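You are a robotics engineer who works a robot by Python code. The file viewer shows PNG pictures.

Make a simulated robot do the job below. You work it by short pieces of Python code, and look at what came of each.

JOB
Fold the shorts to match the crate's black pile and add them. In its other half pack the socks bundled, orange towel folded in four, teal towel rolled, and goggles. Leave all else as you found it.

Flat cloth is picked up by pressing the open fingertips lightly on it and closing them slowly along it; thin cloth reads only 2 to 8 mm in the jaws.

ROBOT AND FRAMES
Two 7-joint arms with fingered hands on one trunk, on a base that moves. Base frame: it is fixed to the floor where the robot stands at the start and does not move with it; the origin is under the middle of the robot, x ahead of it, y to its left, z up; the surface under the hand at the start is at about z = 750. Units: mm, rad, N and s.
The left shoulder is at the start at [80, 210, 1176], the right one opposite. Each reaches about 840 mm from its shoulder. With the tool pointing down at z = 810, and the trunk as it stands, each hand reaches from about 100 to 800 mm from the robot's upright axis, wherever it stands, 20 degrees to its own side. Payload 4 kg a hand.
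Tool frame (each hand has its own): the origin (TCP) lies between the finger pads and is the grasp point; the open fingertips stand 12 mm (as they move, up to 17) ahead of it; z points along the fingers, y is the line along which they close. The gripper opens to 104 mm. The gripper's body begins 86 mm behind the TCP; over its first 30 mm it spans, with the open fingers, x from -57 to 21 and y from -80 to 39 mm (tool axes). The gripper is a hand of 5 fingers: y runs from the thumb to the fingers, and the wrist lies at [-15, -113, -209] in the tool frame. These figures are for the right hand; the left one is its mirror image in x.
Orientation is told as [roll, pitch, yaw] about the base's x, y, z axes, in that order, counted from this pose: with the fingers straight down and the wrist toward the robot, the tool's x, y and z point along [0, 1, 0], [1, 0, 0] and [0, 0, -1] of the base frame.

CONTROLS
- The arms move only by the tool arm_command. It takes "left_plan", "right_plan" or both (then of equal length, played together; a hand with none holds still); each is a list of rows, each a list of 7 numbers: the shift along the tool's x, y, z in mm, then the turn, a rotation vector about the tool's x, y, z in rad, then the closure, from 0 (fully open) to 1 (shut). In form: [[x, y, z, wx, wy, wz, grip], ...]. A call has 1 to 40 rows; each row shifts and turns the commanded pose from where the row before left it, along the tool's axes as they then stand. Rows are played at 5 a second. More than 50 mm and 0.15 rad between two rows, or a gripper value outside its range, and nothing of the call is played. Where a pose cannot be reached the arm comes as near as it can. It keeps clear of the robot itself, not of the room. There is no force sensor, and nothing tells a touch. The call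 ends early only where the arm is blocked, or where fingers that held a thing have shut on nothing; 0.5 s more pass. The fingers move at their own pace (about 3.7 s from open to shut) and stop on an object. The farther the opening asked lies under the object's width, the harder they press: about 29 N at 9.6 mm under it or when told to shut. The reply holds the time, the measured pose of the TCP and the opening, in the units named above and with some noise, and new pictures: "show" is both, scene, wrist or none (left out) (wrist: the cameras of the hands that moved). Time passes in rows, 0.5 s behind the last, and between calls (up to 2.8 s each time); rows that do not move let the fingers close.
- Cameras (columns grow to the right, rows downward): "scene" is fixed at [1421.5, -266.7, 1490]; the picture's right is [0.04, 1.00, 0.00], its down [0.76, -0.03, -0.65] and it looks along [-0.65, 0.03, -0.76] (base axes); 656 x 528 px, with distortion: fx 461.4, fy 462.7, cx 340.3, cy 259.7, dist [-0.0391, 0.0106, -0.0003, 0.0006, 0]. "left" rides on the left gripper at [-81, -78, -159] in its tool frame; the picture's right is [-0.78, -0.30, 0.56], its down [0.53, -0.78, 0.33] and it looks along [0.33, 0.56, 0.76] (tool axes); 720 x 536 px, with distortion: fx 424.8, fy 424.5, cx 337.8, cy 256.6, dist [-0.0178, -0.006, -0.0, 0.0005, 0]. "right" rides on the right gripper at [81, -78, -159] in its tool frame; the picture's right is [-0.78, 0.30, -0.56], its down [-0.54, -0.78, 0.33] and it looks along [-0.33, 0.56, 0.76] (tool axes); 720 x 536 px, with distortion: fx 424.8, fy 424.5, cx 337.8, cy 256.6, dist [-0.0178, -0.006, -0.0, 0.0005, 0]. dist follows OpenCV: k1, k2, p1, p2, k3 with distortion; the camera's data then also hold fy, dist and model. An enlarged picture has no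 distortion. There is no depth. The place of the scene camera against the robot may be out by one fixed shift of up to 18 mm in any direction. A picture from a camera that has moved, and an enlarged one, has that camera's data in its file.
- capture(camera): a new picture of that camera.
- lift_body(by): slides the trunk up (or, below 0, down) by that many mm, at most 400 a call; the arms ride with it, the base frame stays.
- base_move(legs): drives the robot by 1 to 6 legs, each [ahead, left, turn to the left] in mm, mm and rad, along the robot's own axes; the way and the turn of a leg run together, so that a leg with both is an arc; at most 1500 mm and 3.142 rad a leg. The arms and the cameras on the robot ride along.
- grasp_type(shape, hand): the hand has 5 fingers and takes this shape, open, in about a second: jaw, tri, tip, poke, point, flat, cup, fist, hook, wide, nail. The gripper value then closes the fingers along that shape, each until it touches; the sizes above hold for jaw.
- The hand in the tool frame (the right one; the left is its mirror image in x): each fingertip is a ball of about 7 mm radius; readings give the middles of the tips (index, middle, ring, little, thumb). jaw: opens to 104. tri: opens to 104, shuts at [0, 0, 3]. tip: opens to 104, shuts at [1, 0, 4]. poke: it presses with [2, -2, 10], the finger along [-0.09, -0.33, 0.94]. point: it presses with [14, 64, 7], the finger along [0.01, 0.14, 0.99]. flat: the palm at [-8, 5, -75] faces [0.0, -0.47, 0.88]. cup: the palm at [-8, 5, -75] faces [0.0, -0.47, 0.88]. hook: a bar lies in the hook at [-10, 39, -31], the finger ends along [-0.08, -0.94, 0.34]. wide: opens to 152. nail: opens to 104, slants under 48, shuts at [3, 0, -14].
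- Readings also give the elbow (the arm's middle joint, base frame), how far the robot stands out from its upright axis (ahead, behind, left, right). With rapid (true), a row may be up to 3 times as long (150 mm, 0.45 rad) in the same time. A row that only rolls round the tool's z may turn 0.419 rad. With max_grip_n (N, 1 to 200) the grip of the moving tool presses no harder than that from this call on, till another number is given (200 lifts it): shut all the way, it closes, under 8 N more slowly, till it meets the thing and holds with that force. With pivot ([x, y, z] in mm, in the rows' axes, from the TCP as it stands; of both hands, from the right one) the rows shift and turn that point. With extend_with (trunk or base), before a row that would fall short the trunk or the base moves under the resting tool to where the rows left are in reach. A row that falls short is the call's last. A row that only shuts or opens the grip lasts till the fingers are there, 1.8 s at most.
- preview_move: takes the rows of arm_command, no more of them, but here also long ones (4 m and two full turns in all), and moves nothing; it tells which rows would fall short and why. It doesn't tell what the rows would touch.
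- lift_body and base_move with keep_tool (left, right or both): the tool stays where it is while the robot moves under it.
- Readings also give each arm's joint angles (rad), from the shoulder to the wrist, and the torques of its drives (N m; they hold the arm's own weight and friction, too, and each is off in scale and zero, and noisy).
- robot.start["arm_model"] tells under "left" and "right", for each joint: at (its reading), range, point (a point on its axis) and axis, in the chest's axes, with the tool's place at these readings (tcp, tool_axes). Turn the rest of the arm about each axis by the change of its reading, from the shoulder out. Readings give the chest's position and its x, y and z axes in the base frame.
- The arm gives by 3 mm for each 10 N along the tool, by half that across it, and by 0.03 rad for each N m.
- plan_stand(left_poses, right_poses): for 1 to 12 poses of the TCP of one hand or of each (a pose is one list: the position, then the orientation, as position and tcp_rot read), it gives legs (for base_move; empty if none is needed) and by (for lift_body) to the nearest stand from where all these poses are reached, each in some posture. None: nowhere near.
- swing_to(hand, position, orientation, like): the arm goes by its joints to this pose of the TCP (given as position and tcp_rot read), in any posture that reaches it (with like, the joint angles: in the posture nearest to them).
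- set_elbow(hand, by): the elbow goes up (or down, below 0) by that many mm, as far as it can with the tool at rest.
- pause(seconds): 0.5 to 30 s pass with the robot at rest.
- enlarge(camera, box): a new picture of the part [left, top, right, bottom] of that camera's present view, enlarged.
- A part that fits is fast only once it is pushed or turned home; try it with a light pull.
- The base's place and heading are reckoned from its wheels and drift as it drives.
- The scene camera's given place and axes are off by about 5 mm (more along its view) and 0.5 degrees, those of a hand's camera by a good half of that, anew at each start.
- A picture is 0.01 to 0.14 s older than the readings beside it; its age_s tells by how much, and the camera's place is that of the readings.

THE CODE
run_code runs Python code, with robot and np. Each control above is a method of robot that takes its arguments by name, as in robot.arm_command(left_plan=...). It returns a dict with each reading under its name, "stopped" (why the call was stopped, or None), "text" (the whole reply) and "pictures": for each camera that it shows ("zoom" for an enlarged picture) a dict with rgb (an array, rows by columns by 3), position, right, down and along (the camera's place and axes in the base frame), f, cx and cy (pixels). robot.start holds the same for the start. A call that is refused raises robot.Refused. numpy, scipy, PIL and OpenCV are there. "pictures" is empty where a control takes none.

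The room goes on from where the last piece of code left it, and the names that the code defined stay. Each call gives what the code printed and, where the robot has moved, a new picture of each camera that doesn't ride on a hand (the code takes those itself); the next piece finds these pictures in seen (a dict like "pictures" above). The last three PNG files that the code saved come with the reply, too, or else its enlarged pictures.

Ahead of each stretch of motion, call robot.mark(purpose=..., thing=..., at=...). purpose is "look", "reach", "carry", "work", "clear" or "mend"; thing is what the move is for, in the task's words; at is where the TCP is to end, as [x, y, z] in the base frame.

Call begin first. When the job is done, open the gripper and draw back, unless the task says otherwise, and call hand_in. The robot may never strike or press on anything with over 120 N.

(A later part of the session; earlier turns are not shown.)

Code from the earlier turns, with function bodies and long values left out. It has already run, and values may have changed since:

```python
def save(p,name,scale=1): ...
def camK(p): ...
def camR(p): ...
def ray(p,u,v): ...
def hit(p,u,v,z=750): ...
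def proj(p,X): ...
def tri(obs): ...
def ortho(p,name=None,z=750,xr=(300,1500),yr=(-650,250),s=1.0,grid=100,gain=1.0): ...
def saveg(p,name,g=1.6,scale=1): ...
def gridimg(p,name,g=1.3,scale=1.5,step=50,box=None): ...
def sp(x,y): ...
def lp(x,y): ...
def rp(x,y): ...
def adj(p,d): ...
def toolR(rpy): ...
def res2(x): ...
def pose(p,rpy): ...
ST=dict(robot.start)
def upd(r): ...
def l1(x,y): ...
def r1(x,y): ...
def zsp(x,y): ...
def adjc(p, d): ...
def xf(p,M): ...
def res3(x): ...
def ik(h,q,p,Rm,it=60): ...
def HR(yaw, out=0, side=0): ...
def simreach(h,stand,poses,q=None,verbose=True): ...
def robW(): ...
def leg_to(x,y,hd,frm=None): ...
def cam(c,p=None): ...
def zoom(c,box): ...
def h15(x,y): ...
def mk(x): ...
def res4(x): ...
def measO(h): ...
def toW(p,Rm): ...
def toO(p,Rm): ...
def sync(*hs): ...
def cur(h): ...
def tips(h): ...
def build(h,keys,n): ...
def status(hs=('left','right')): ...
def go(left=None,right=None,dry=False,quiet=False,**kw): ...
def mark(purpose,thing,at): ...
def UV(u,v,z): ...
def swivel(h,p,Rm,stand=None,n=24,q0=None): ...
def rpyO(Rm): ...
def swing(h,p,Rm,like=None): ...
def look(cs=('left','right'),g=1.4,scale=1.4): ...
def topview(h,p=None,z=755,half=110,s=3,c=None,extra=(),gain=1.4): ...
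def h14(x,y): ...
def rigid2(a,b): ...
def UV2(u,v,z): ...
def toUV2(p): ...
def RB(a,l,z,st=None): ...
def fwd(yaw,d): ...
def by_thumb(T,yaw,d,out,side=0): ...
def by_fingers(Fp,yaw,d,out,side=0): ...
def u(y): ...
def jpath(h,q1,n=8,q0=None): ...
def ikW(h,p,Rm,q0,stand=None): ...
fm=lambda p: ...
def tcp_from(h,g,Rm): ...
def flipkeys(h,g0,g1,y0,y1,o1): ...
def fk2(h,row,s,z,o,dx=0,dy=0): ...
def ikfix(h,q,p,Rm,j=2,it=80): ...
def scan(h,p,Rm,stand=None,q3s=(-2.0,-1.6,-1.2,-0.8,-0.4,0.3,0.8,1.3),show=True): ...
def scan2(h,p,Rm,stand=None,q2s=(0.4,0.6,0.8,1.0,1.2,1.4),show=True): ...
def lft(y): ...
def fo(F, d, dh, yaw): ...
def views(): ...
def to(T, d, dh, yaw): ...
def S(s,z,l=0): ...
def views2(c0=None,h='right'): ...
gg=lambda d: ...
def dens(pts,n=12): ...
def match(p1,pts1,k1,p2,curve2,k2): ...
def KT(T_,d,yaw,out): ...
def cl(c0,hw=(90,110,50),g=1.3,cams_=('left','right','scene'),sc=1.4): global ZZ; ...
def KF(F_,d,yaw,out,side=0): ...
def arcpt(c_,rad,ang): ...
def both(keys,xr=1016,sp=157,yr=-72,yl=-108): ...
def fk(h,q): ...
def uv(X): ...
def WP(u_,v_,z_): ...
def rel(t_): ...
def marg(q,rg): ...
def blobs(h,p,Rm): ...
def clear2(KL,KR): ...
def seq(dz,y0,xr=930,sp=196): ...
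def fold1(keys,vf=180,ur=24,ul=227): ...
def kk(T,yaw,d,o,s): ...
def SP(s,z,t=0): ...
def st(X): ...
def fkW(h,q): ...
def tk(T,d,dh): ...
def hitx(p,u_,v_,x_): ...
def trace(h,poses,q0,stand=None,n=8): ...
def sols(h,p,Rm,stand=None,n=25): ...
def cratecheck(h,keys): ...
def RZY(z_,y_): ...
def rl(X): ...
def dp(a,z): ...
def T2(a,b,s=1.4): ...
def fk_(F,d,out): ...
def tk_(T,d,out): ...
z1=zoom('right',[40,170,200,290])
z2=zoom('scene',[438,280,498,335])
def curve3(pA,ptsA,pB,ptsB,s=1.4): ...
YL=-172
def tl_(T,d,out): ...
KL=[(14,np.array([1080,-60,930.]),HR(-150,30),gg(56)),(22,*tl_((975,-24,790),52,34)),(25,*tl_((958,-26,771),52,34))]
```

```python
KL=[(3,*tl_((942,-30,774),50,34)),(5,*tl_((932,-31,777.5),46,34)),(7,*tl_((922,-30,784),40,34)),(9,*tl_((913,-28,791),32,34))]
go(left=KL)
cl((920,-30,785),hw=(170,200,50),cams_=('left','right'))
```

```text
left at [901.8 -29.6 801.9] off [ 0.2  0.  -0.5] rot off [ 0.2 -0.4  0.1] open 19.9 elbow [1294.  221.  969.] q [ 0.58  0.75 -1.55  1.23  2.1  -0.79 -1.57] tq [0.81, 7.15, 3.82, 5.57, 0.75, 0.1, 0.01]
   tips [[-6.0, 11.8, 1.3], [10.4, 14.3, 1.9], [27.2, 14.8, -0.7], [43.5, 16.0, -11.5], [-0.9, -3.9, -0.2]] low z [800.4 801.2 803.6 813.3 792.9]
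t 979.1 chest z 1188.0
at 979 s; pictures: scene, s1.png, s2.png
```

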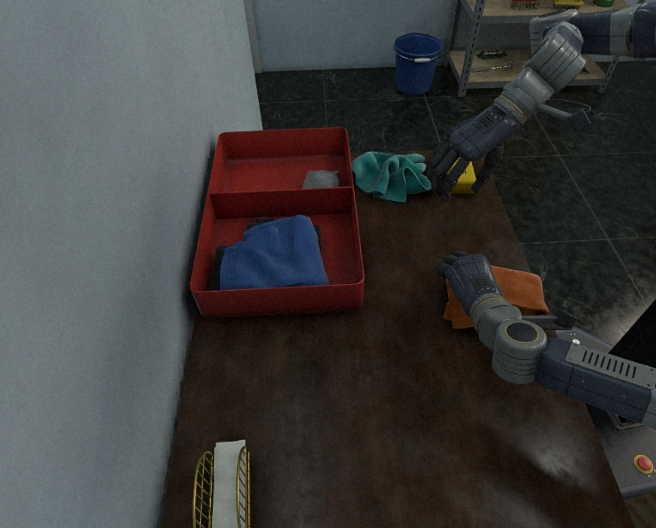

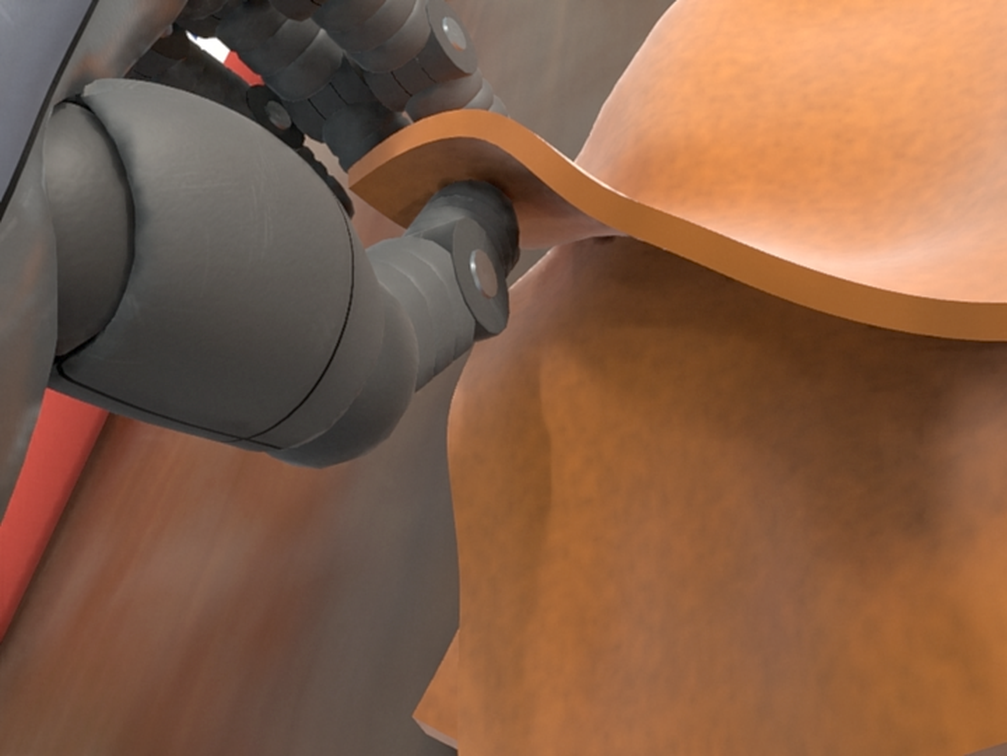

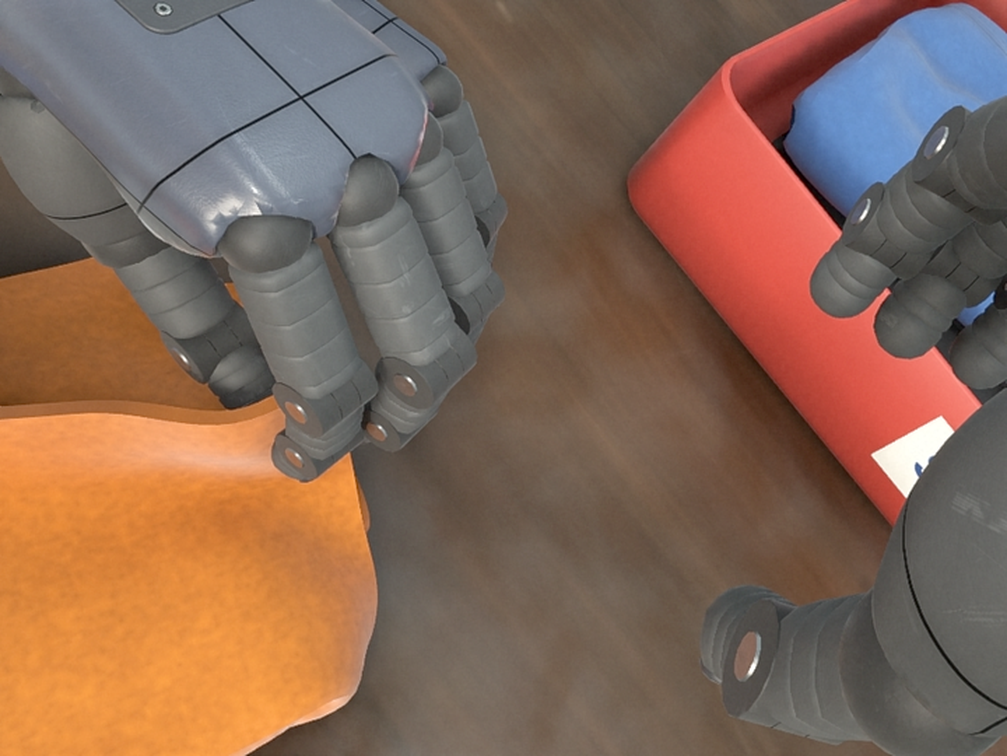

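```python
p,Rm=cur('left')
KL=[(3,p,Rm,1.0),(8,p+[15,8,60],HR(-172,28),1.0)]
mark('carry','orange towel',[1050,0,1290])
go(left=KL,max_grip_n=14)
cl(cur('left')[0],hw=(170,200,50),cams_=('left','right'))
```

```text
left at [917.1 -21.3 861.9] off [ 0.6  0.3 -0.5] rot off [ 0.  -0.1 -0.1] open 11.1 elbow [1333.  199. 1020.] q [ 0.65  0.97 -1.65  1.47  2.01 -0.72 -1.23] tq [0.24, 7.88, 5.14, 4.15, 0.79, 0.3, -0.1]
   tips [[-5.5, 12.3, 3.5], [11.1, 10.5, 2.3], [27.1, 8.2, -0.1], [42.1, 9.5, -11.6], [-1.7, -3.5, -0.3]] low z [857.6 857.8 858.8 869.6 853.5]
t 981.3 chest z 1187.8
at 981 s; pictures: scene, s1.png, s2.png
```

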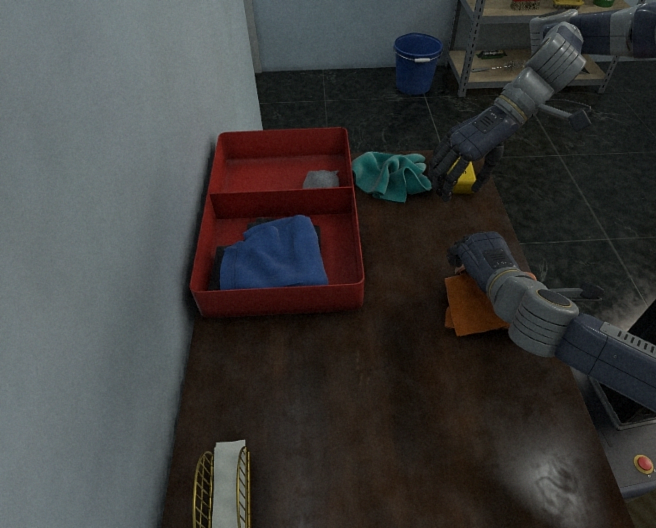

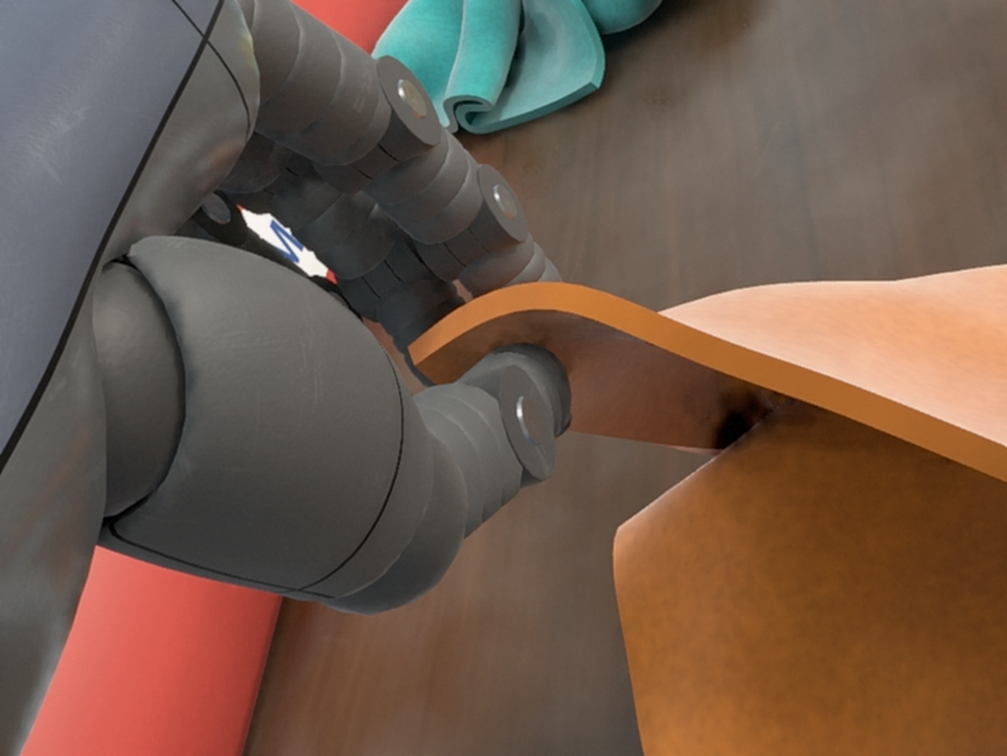

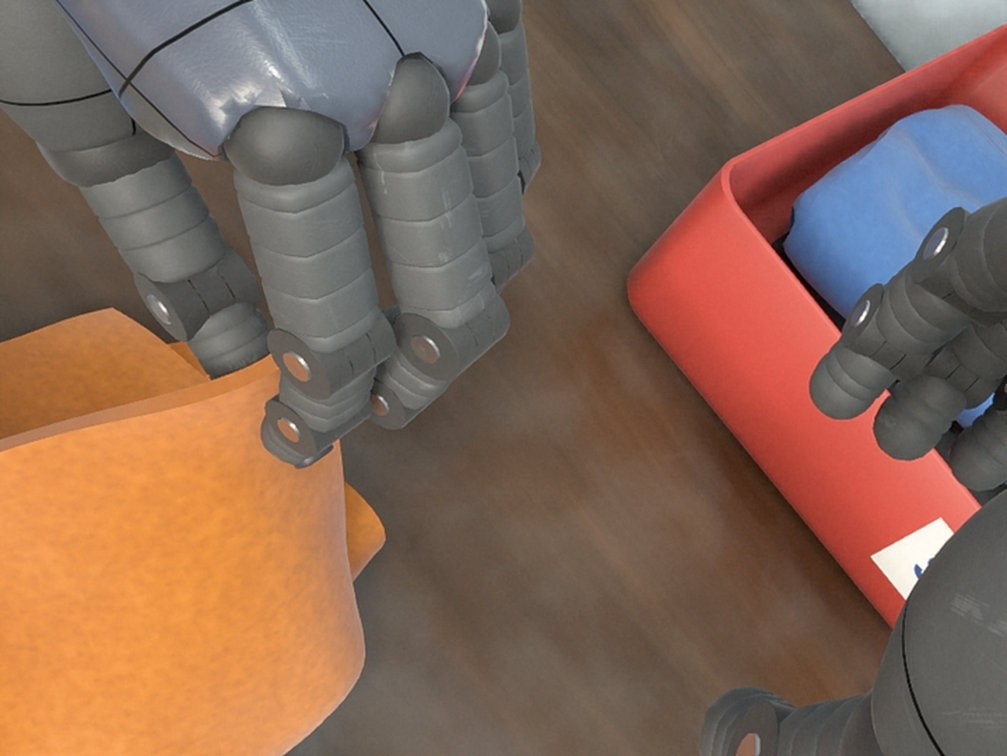

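```python
KL=[(8,np.array([960,-10,1020.]),HR(-160,28,8),1.0),(22,np.array([1060,-70,1265.]),HR(-120,40,12),1.0)]
go(left=KL,dry=True)
print(min(clear2(KL,[(22,None,None,None)])))
```

```text
left max step 21.2 rot 0.050
every row is in reach
left fingertips at the last pose, as now bent (base frame): [[1076.0, -67.0, 1268.0], [1091.0, -73.0, 1272.0], [1106.0, -77.0, 1275.0], [1120.0, -78.0, 1288.0], [1088.0, -57.0, 1262.0]]
left model: max err 0.1 lowest elbow [1344.  201. 1031.] last elbow [1405.  306. 1329.] q [ 1.16  2.09 -1.16  1.99  1.37 -0.51  0.65]
(47, 119)
at 981 s; pictures: scene
```

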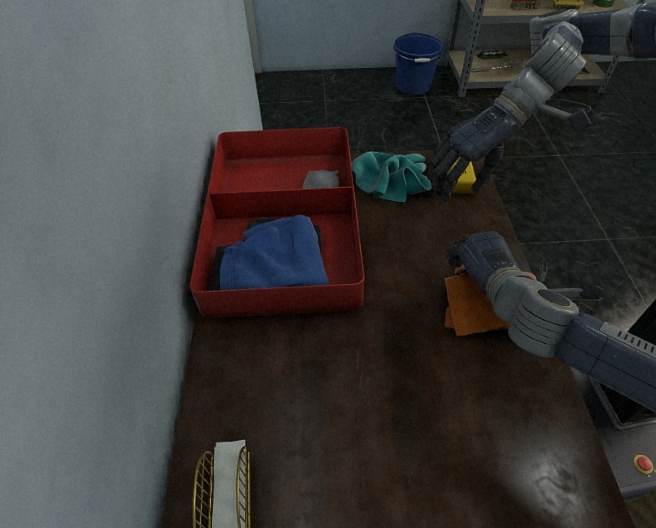

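```python
go(left=KL)
saveg(cam('right'),'s2.png',1.5,1.3)
saveg(cam('left'),'s1.png',1.5,1.2)
saveg(zoom('scene',[330,90,656,400]),'s3.png',1.6,1.4)
```

```text
left at [1060.4  -70.8 1264.5] off [ 0.4 -0.8 -0.5] rot off [ 0.1  0.3 -0.1] open 4.3 elbow [1416.  241. 1229.] q [ 0.96  1.74 -0.96  2.    1.25 -0.88  0.49] tq [0.68, 7.76, 4.75, -2.23, -0.91, 1.24, 0.01]
   tips [[-6.4, 10.6, 6.0], [11.3, 9.5, 2.5], [27.7, 4.8, 0.5], [42.0, 5.5, -11.5], [0.0, -3.6, 0.6]] low z [1258.4 1263.9 1265.8 1278.1 1254.8]
t 986.4 chest z 1188.1
at 988 s; pictures: scene, s2.png, s1.png, s3.png
```

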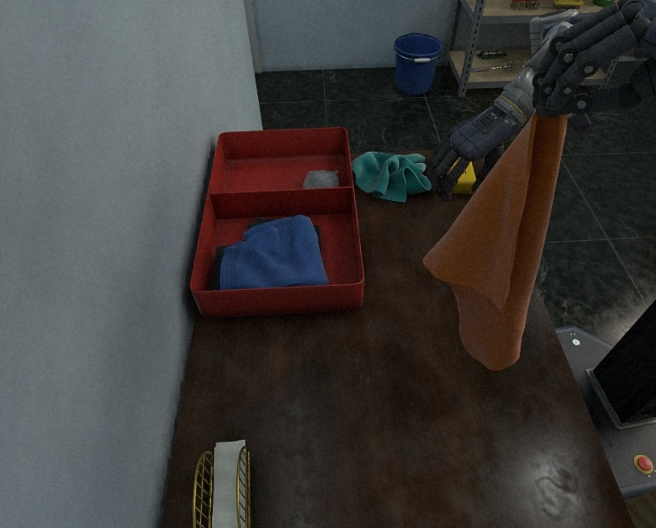

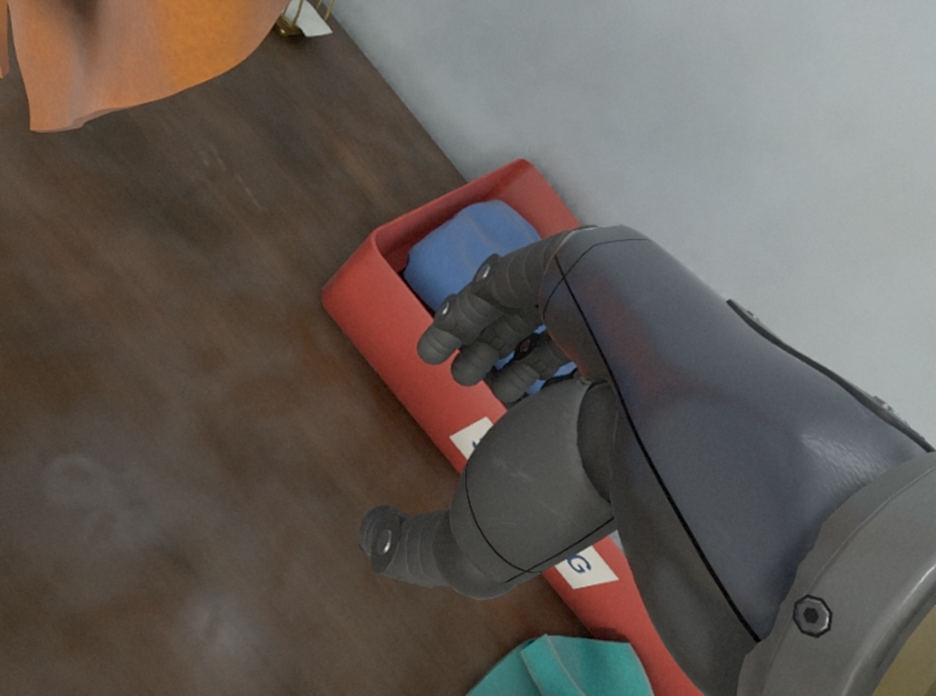

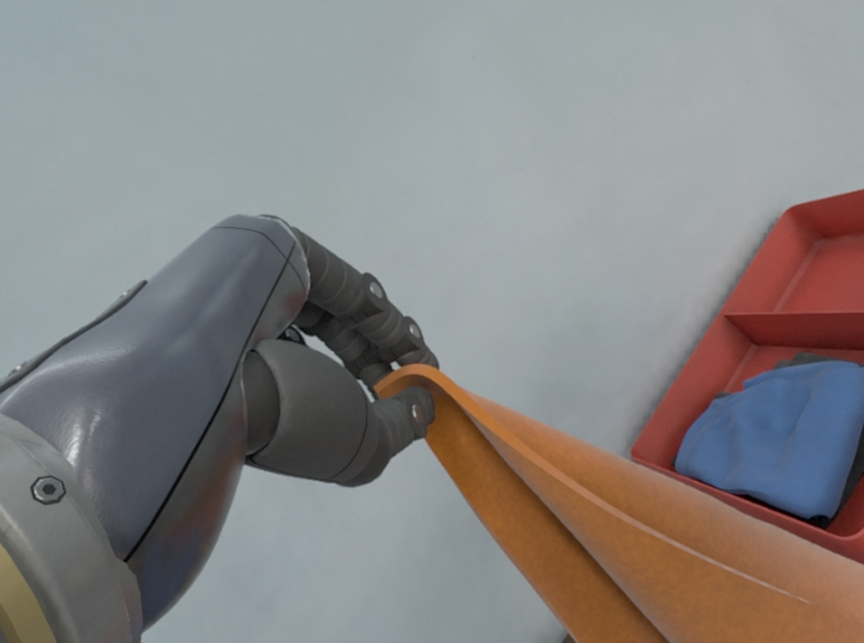

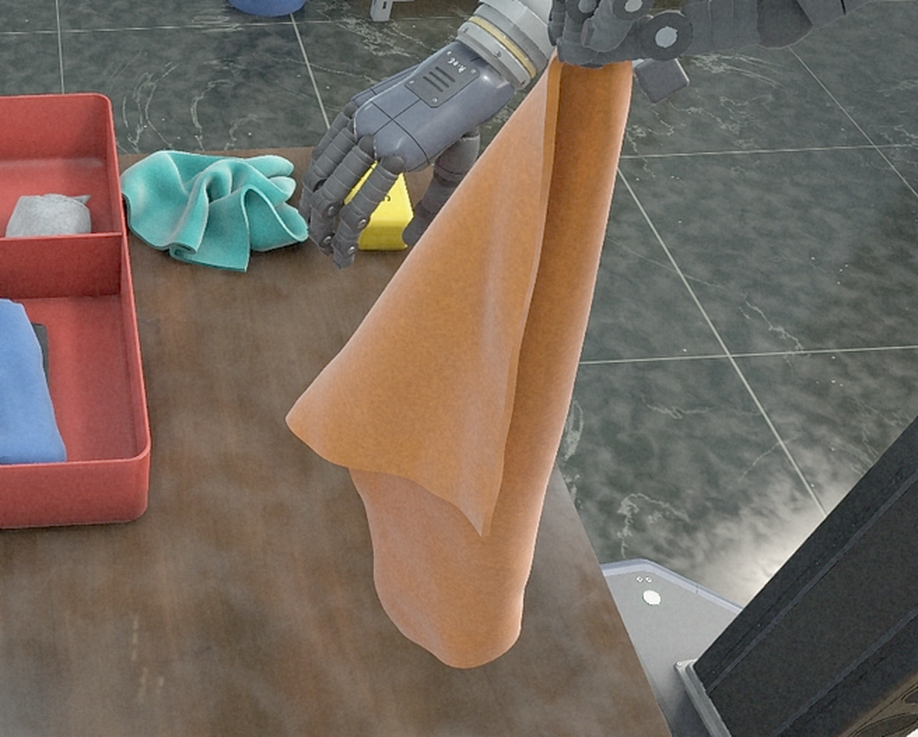

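```python
pl=cam('left'); pr=cam('right'); ps_=cam('scene')
print(np.round(pl['position']),np.round(pr['position']))
P1=cur('left')[0]
# long edge in the left picture: rays intersected with sphere radii from the pinch
def onsph(p,u_,v_,c,r_):
    o=np.array(p['position'],float); d=ray(p,u_,v_); b=d@(c-o); disc=b*b-((c-o)@(c-o)-r_*r_)
    return [(o+d*(b+s*np.sqrt(disc))).round() for s in (-1,1)] if disc>0 else None
for r_ in (150,200,250): print(r_,onsph(pl,805/1.2,602/1.2,P1,r_))
print('tip c3',onsph(pr,32/1.3,131/1.3,P1,432),'c2?',onsph(pr,4/1.3,78/1.3,P1,362))
def view(h,p,Rm,X):
    s=1 if h=='right' else -1
    c=p+Rm@np.array([81*s,-78,-159.]); r_=Rm@np.array([-0.78,0.30*s,-0.56*s]); d_=Rm@np.array([-0.54*s,-0.78,0.33]); a_=Rm@np.array([-0.33*s,0.56,0.76])
    v=np.array(X,float)-c; return (round(338+425*(v@r_)/(v@a_)),round(257+425*(v@d_)/(v@a_)),round(v@a_))
for Rm in [HR(-100,20,50),HR(-70,20,45),HR(-45,25,40)]:
    p=np.array([900,-10,925.])
    print([view('right',p,Rm,X) for X in [(1040,-50,900),(1050,-70,830),(1050,-70,1000)]], ikW('right',p,Rm,ST['right_joint angles']))
```

```text
[1062.  121. 1318.] [ 847.   88. 1092.]
150 [array([1053.,   80., 1261.]), array([1033.,  -16., 1128.])]
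200 [array([1062.,  122., 1320.]), array([1024.,  -59., 1069.])]
250 [array([1070.,  157., 1368.]), array([1016.,  -94., 1020.])]
tip c3 [array([ 712.,  186., 1264.]), array([1050.,  -59.,  833.])] c2? [array([ 777.,  134., 1169.]), array([1015.,  -20.,  909.])]
[(98, 360, 245), (146, 403, 303), (-17, 196, 203)] (array([ 1.62994815,  0.65796813, -2.45870304,  2.23984312, -0.61903216,
       -0.94325127,  2.08587355]), np.float64(0.015918410180069214), array([533.43539222, 311.14515428, 960.85258481]))
[(177, 265, 290), (213, 314, 350), (130, 107, 247)] (array([ 1.71898918,  0.71909091, -2.06973807,  2.13220034,  0.76933778,
       -0.53667402,  0.71843778]), np.float64(0.007324444475938339), array([525.22483146, 333.75979817, 969.26395624]))
[(245, 234, 313), (269, 291, 370), (242, 84, 275)] (array([ 1.46536129,  0.91528706, -1.86171842,  1.92704106,  1.68604293,
       -0.55761718, -0.14197387]), np.float64(0.003955512504799671), array([ 490.30691072,  275.06605977, 1010.54300916]))
at 991 s; pictures: none, as the robot has not moved
```

```python
K=[(9,np.array([890,-10,935.]),HR(-68,20,42),gg(66))]
go(right=K,dry=True)
mark('reach','orange towel',[1010,-25,920])
go(right=K)
pr=cam('right'); saveg(pr,'s2.png',1.5,1.4)
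```

```text
right max step 8.8 rot 0.084
every row is in reach
right fingertips at the last pose, as now bent (base frame): [[928.0, -36.0, 945.0], [917.0, -41.0, 934.0], [902.0, -47.0, 926.0], [885.0, -53.0, 925.0], [911.0, 29.0, 924.0]]
right model: max err 0.0 lowest elbow [514. 326. 980.] last elbow [514. 326. 980.] q [ 1.68  0.77 -1.99  2.16  0.85 -0.58  0.67]
right at [889.7 -10.2 935. ] off [-0.3 -0.2  0. ] rot off [0.1 0.2 0.1] open 52.2 elbow [513. 326. 980.] q [ 1.68  0.78 -1.99  2.17  0.84 -0.59  0.68] tq [0.13, 4.35, 4.04, 7.42, 0.03, 1.72, 0.0]
   tips [[5.8, 32.8, 4.2], [-10.7, 32.8, 3.8], [-27.9, 33.7, -0.1], [-42.5, 34.8, -12.2], [-0.2, -34.1, 3.5]] low z [937.2 926.5 918.  917.  916.8]
t 996.6 chest z 1187.9
at 997 s; pictures: scene, s2.png
```

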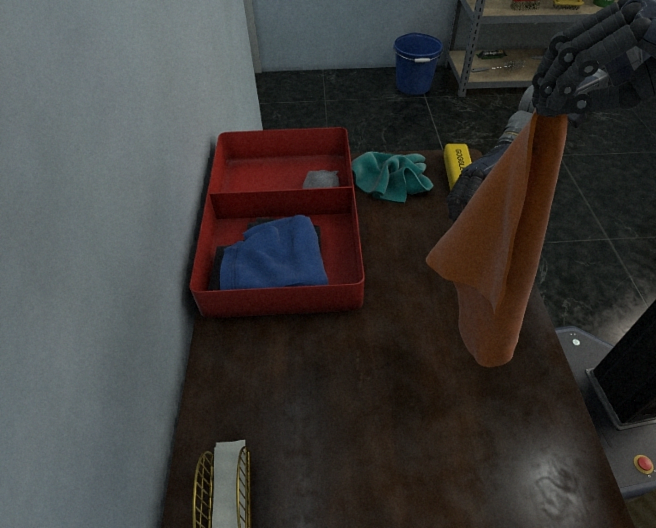

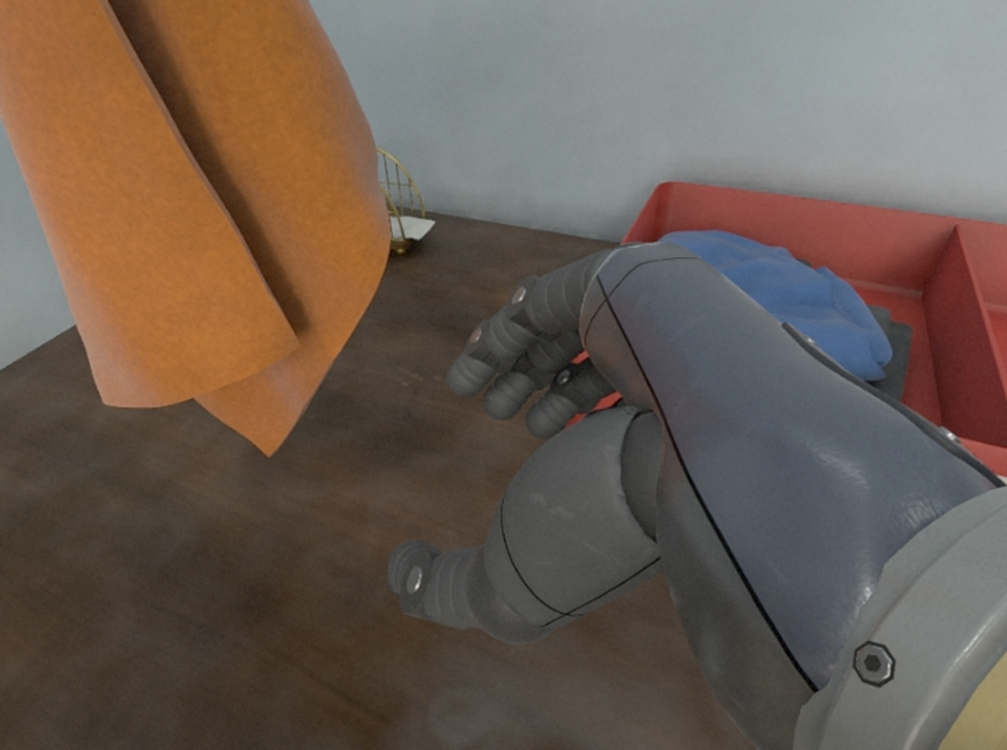

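```python
print('c2',onsph(pr,298/1.4,345/1.4,P1,364),'c3',onsph(pr,270/1.4,456/1.4,P1,433))
print('loop',onsph(pr,105/1.4,403/1.4,P1,375))
ps_=cam('scene')
KL=[(12,np.array([1050,-60,1270.]),HR(-175,40,14),1.0)]
go(left=KL,dry=True)
```

```text
c2 [array([ 795.,  121., 1104.]), array([1019.,  -71.,  903.])] c3 [array([ 707.,  175., 1209.]), array([1042.,  -48.,  833.])]
loop [array([ 772.,  118., 1116.]), array([1083.,   -2.,  897.])]
left max step 1.3 rot 0.080
every row is in reach
left fingertips at the last pose, as now bent (base frame): [[1064.0, -44.0, 1271.0], [1069.0, -61.0, 1275.0], [1077.0, -76.0, 1278.0], [1084.0, -87.0, 1292.0], [1079.0, -52.0, 1266.0]]
left model: max err 0.0 lowest elbow [1378.  178. 1144.] last elbow [1362.  159. 1147.] q [ 0.64  1.48 -0.75  1.31  2.25 -1.38 -0.96]
at 999 s; pictures: scene
```

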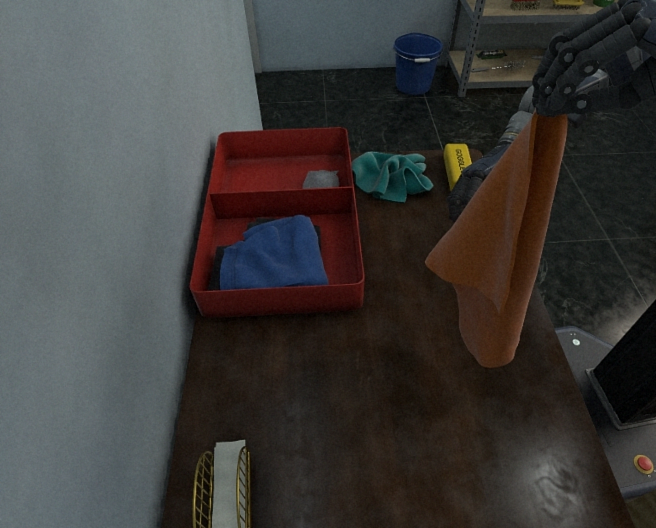

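```python
mark('work','orange towel',[1050,-60,1270])
go(left=KL)
pr=cam('right'); saveg(pr,'s2.png',1.5,1.4)
zs=zoom('scene',[400,220,600,400]); saveg(zs,'s3.png',1.7,1.4)
P1=cur('left')[0]
```

```text
left at [1050.2  -61.1 1270.2] off [ 0.2 -1.1  0.2] rot off [ 0.2  0.1 -0.1] open 4.3 elbow [1360.  158. 1145.] q [ 0.63  1.47 -0.72  1.32  2.23 -1.39 -0.95] tq [0.69, 11.45, 4.29, 1.34, 0.78, 1.23, 0.03]
   tips [[-6.4, 10.6, 6.0], [11.3, 9.5, 2.5], [27.7, 4.8, 0.5], [42.0, 5.5, -11.5], [-1.1, -2.0, 0.9]] low z [1263.8 1270.  1272.4 1285.2 1261. ]
t 1002.3 chest z 1188.7
at 1003 s; pictures: scene, s2.png, s3.png
```

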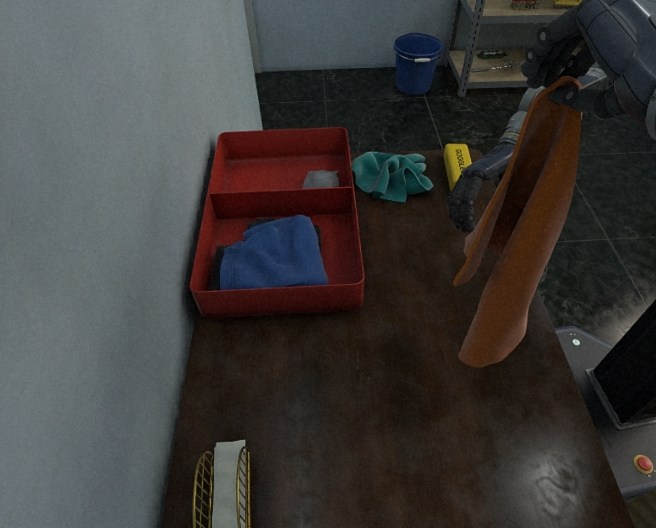

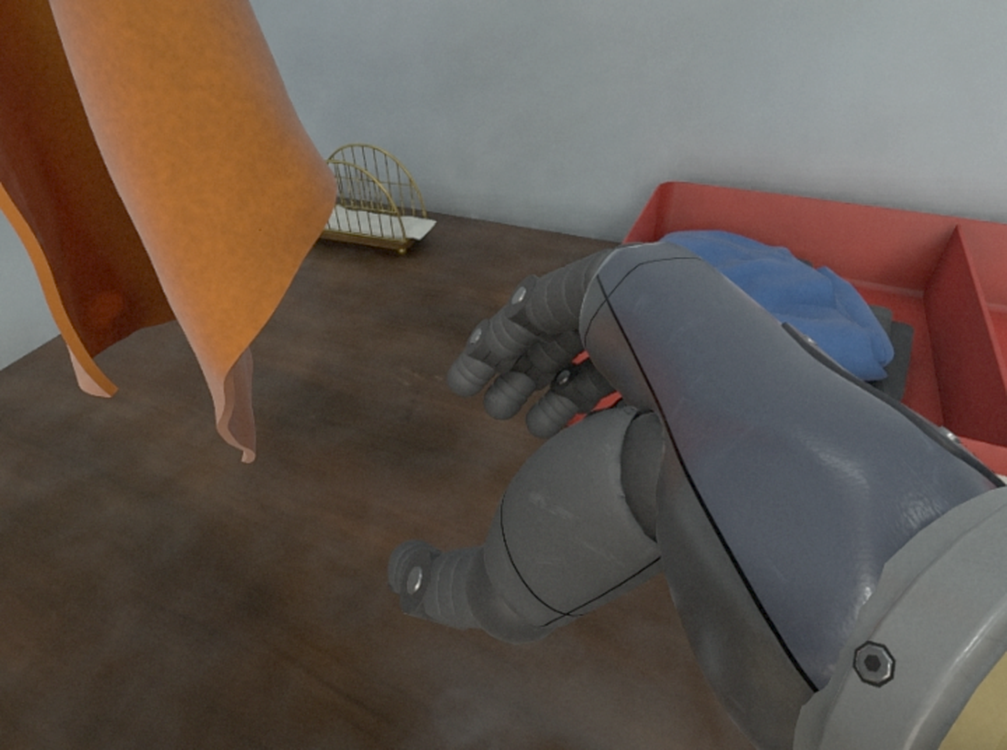

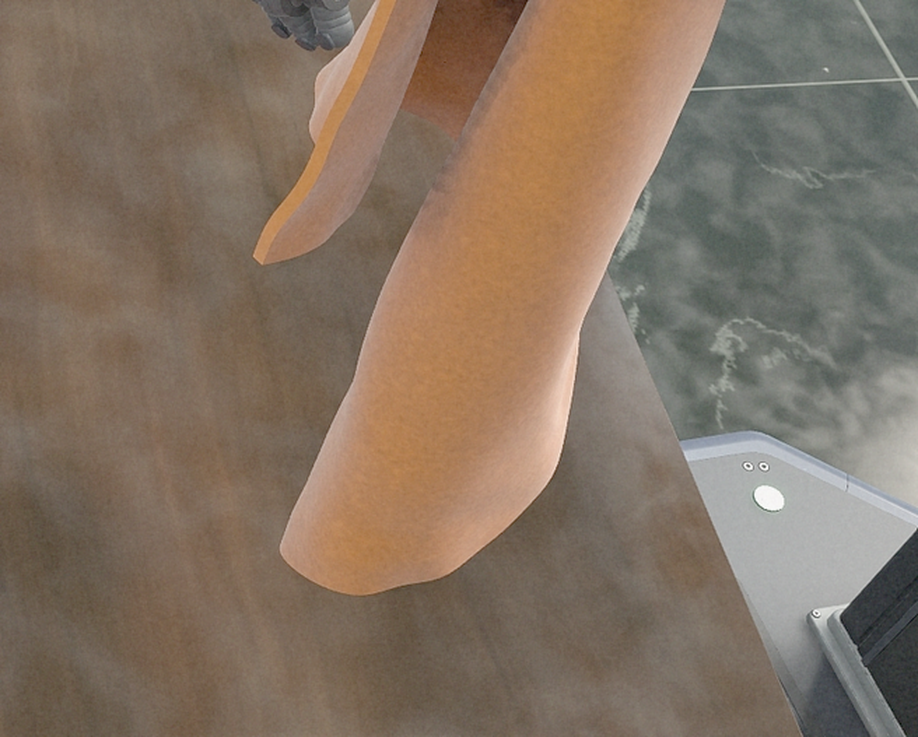

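```python
pr=cam('right'); saveg(pr,'s2.png',1.5,1.4)
zs=zoom('scene',[400,220,600,400]); saveg(zs,'s3.png',1.7,1.4)
print('c2',onsph(pr,117/1.4,392/1.4,P1,364),'c3',onsph(pr,247/1.4,462/1.4,P1,433))
for (a,b,r_) in [(60,310,325),(25,225,290),(80,388,368),(95,355,378),(175,320,390)]: print((a,b),onsph(pr,a/1.4,b/1.4,P1,r_)[1])
```

```text
c2 [array([ 774.,  119., 1114.]), array([ 1.065e+03, -1.000e+00,  9.110e+02])] c3 [array([ 692.,  178., 1222.]), array([1047.,  -36.,  838.])]
(60, 310) [1078.   -3.  951.]
(25, 225) [1084.   -9.  987.]
(80, 388) [1087.    3.  909.]
(95, 355) [1119.  -23.  900.]
(175, 320) [1124.  -75.  887.]
at 1005 s; pictures: s2.png, s3.png
```

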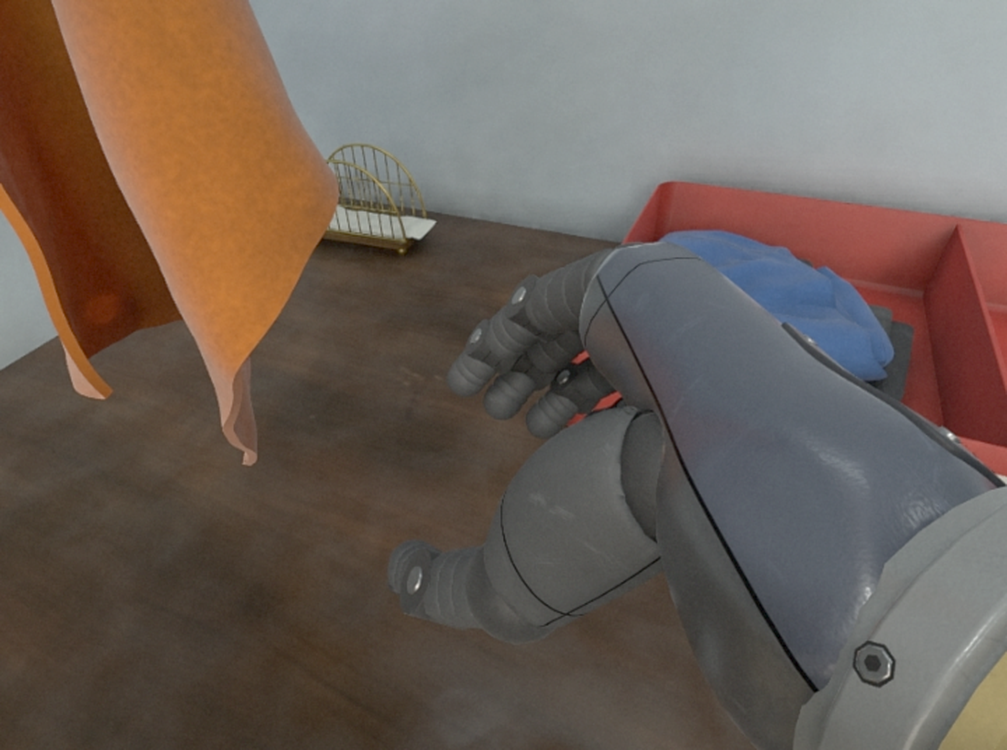

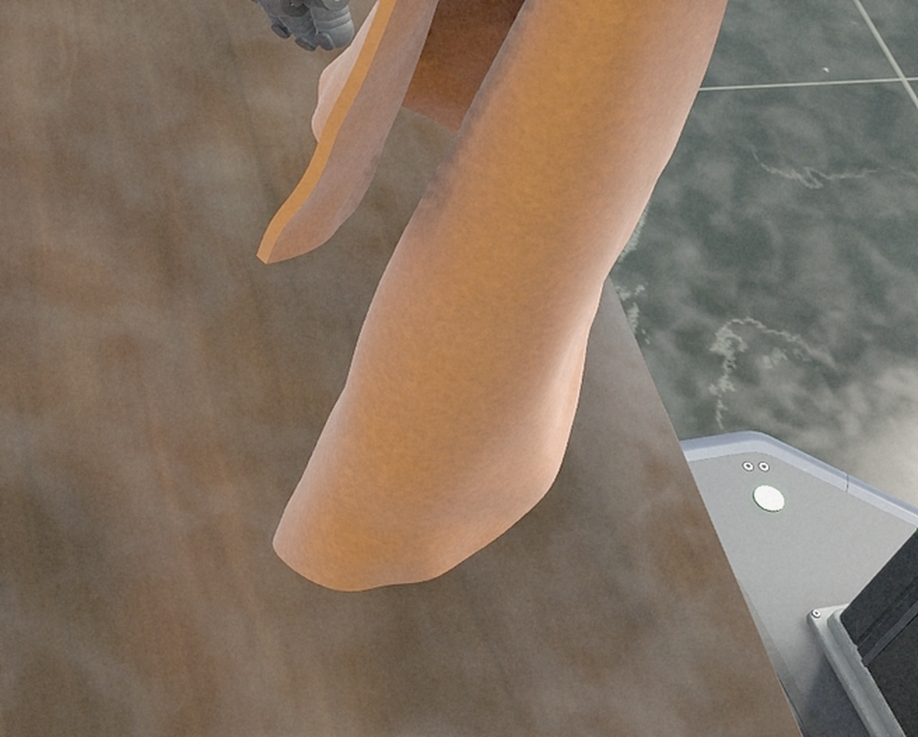

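```python
RG=HR(-88,22,48)
K=[(6,np.array([960,12,938.]),HR(-82,22,46),gg(56)),(12,np.array([1035,10,934.]),RG,gg(48))]
go(right=K,dry=True)
go(right=K)
pr0=pr
pr=cam('right'); saveg(pr,'s2.png',1.5,1.4)
zs=zoom('scene',[440,240,600,380]); saveg(zs,'s3.png',1.7,1.4)
```

```text
right max step 12.9 rot 0.046
every row is in reach
right fingertips at the last pose, as now bent (base frame): [[1059.0, -12.0, 944.0], [1048.0, -13.0, 932.0], [1034.0, -13.0, 922.0], [1015.0, -11.0, 919.0], [1069.0, 51.0, 924.0]]
right model: max err 15.7 lowest elbow [667. 318. 895.] last elbow [667. 318. 895.] q [ 1.63  0.15 -2.53  2.07 -0.63 -0.94  1.64]
right at [1034.9    9.8  933.9] off [-0.1 -0.2 -0.1] rot off [0.2 0.2 0.4] open 34.2 elbow [662. 311. 895.] q [ 1.49  0.17 -2.41  2.08 -0.62 -0.97  1.65] tq [0.01, -1.66, 0.74, 8.98, -0.55, 1.3, -0.07]
   tips [[6.1, 24.0, 3.2], [-11.3, 24.5, 4.1], [-27.9, 25.2, 0.4], [-41.6, 25.9, -11.9], [-0.4, -25.6, 3.4]] low z [935.4 922.1 912.2 909.9 918.1]
t 1008.5 chest z 1187.8
at 1009 s; pictures: scene, s2.png, s3.png
```

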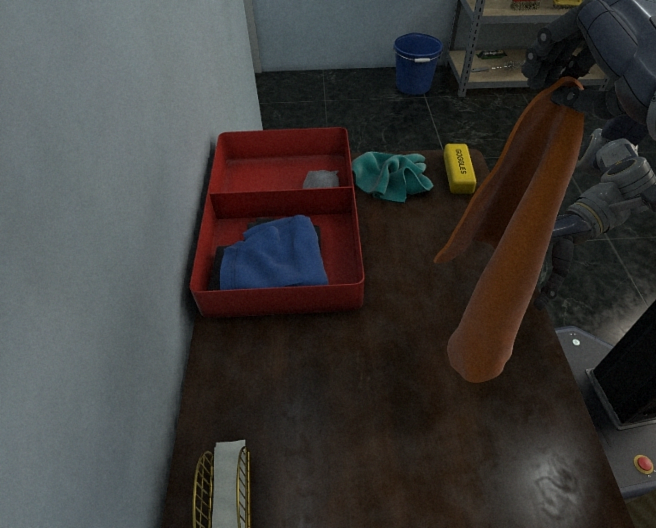

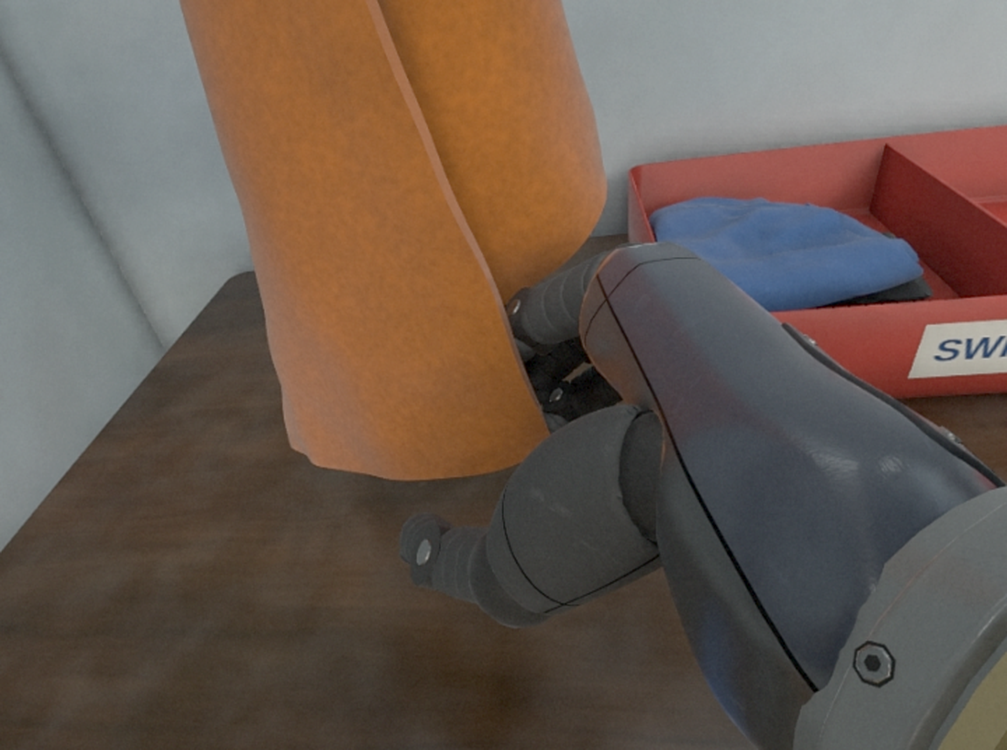

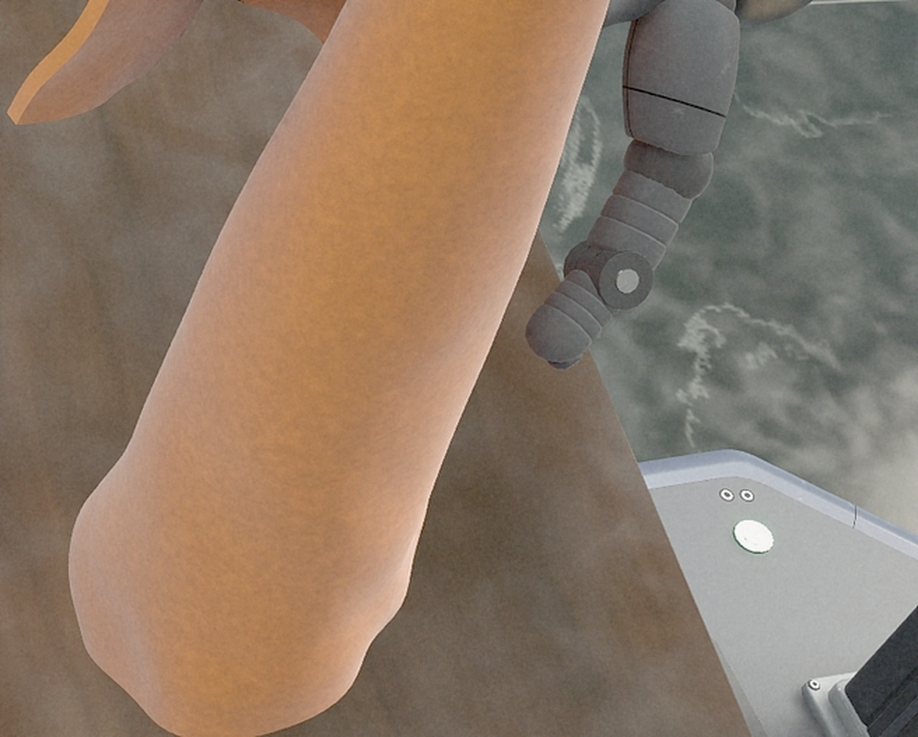

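```python
pr=cam('right'); saveg(pr,'s2.png',1.5,1.4)
p,Rm=cur('right')
for (a,b,r_) in [(556,445,364),(500,310,320),(410,480,367),(300,452,378)]:
    for dr in (-8,0,8):
        X=onsph(pr,a/1.4,b/1.4,P1,r_+dr)[1]; print((a,b),dr,X,(Rm.T@(X-p)).round())
print(tips('right').round())
print([np.round(np.ravel(proj(pr,t_))*1.4) for t_ in tips('right')], np.ravel(proj(pr,p))*1.4)
```

```text
(556, 445) -8 [1006.  -14.  920.] [-30.  26.  -3.]
(556, 445) 0 [1007.  -23.  910.] [-37.  32.   7.]
(556, 445) 8 [1007.  -32.  902.] [-43.  38.  15.]
(500, 310) -8 [1024.  -44.  960.] [11. 60. -5.]
(500, 310) 0 [1026.  -57.  951.] [ 5. 69.  7.]
(500, 310) 8 [1028.  -70.  943.] [ 0. 79. 18.]
(410, 480) -8 [1059.   -2.  916.] [ 2.  1. 32.]
(410, 480) 0 [1063.  -10.  907.] [-2.  5. 43.]
(410, 480) 8 [1066.  -18.  898.] [-7. 10. 54.]
(300, 452) -8 [1114.  -26.  907.] [32.  8. 85.]
(300, 452) 0 [1119.  -34.  899.] [29. 12. 96.]
(300, 452) 8 [1125.  -42.  892.] [ 28.  16. 107.]
[[1036.  -14.  942.]
 [1024.  -15.  929.]
 [1010.  -15.  919.]
 [ 992.  -12.  917.]
 [1043.   33.  925.]]
[array([466., 401.]), array([503., 426.]), array([544., 444.]), array([595., 454.]), array([432., 545.])] [462.7313961  469.10060104]
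at 1010 s; pictures: s2.png
```

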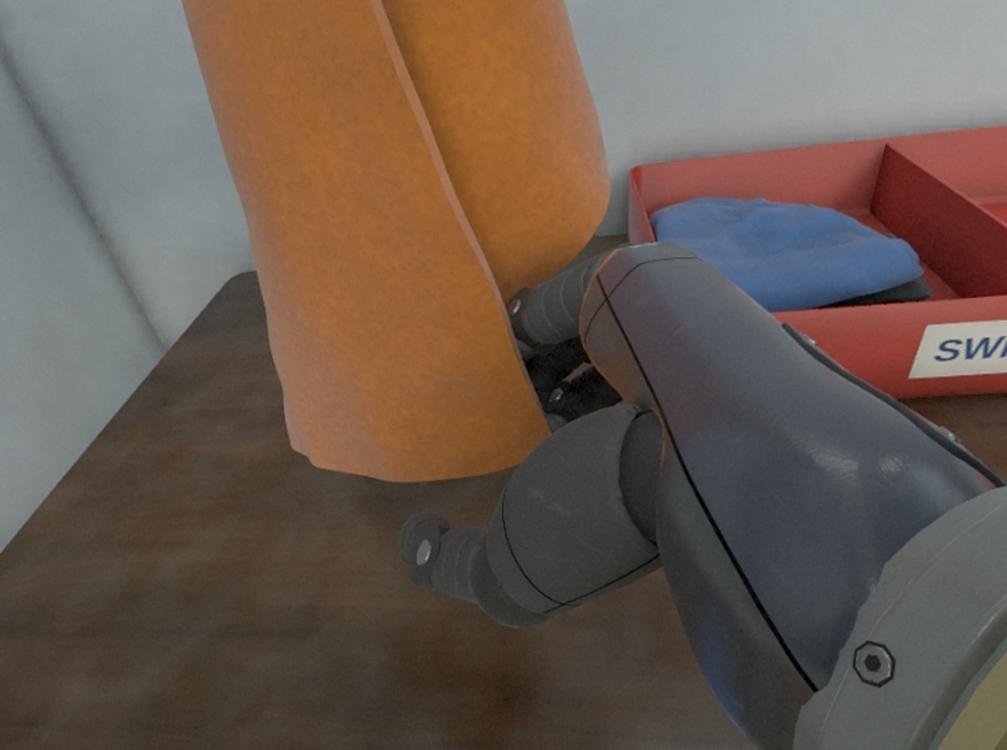

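```python
K=[(3,np.array([1042,7,946.]),RG,gg(42)),(8,np.array([1043,-3,947.]),RG,1.0),(10,None,None,1.0)]
go(right=K,max_grip_n=14)
cl(cur('right')[0],hw=(150,150,70),cams_=('right','scene'))
```

```text
right at [1043.2   -2.8  947.1] off [0.2 0.2 0.1] rot off [0.2 0.3 0.4] open 0.0 elbow [691. 316. 890.] q [ 1.39  0.07 -2.24  2.07 -0.57 -0.97  1.52] tq [0.25, -1.43, 0.35, 8.19, -0.42, 1.5, -0.05]
   tips [[6.5, 4.7, 4.8], [-11.1, 4.1, 4.1], [-28.9, -1.5, 0.4], [-41.6, 1.0, -11.8], [0.7, -9.4, 3.1]] low z [943.1 930.3 918.1 917.  936.3]
t 1013.3 chest z 1188.0
at 1014 s; pictures: scene, s2.png, s3.png
```

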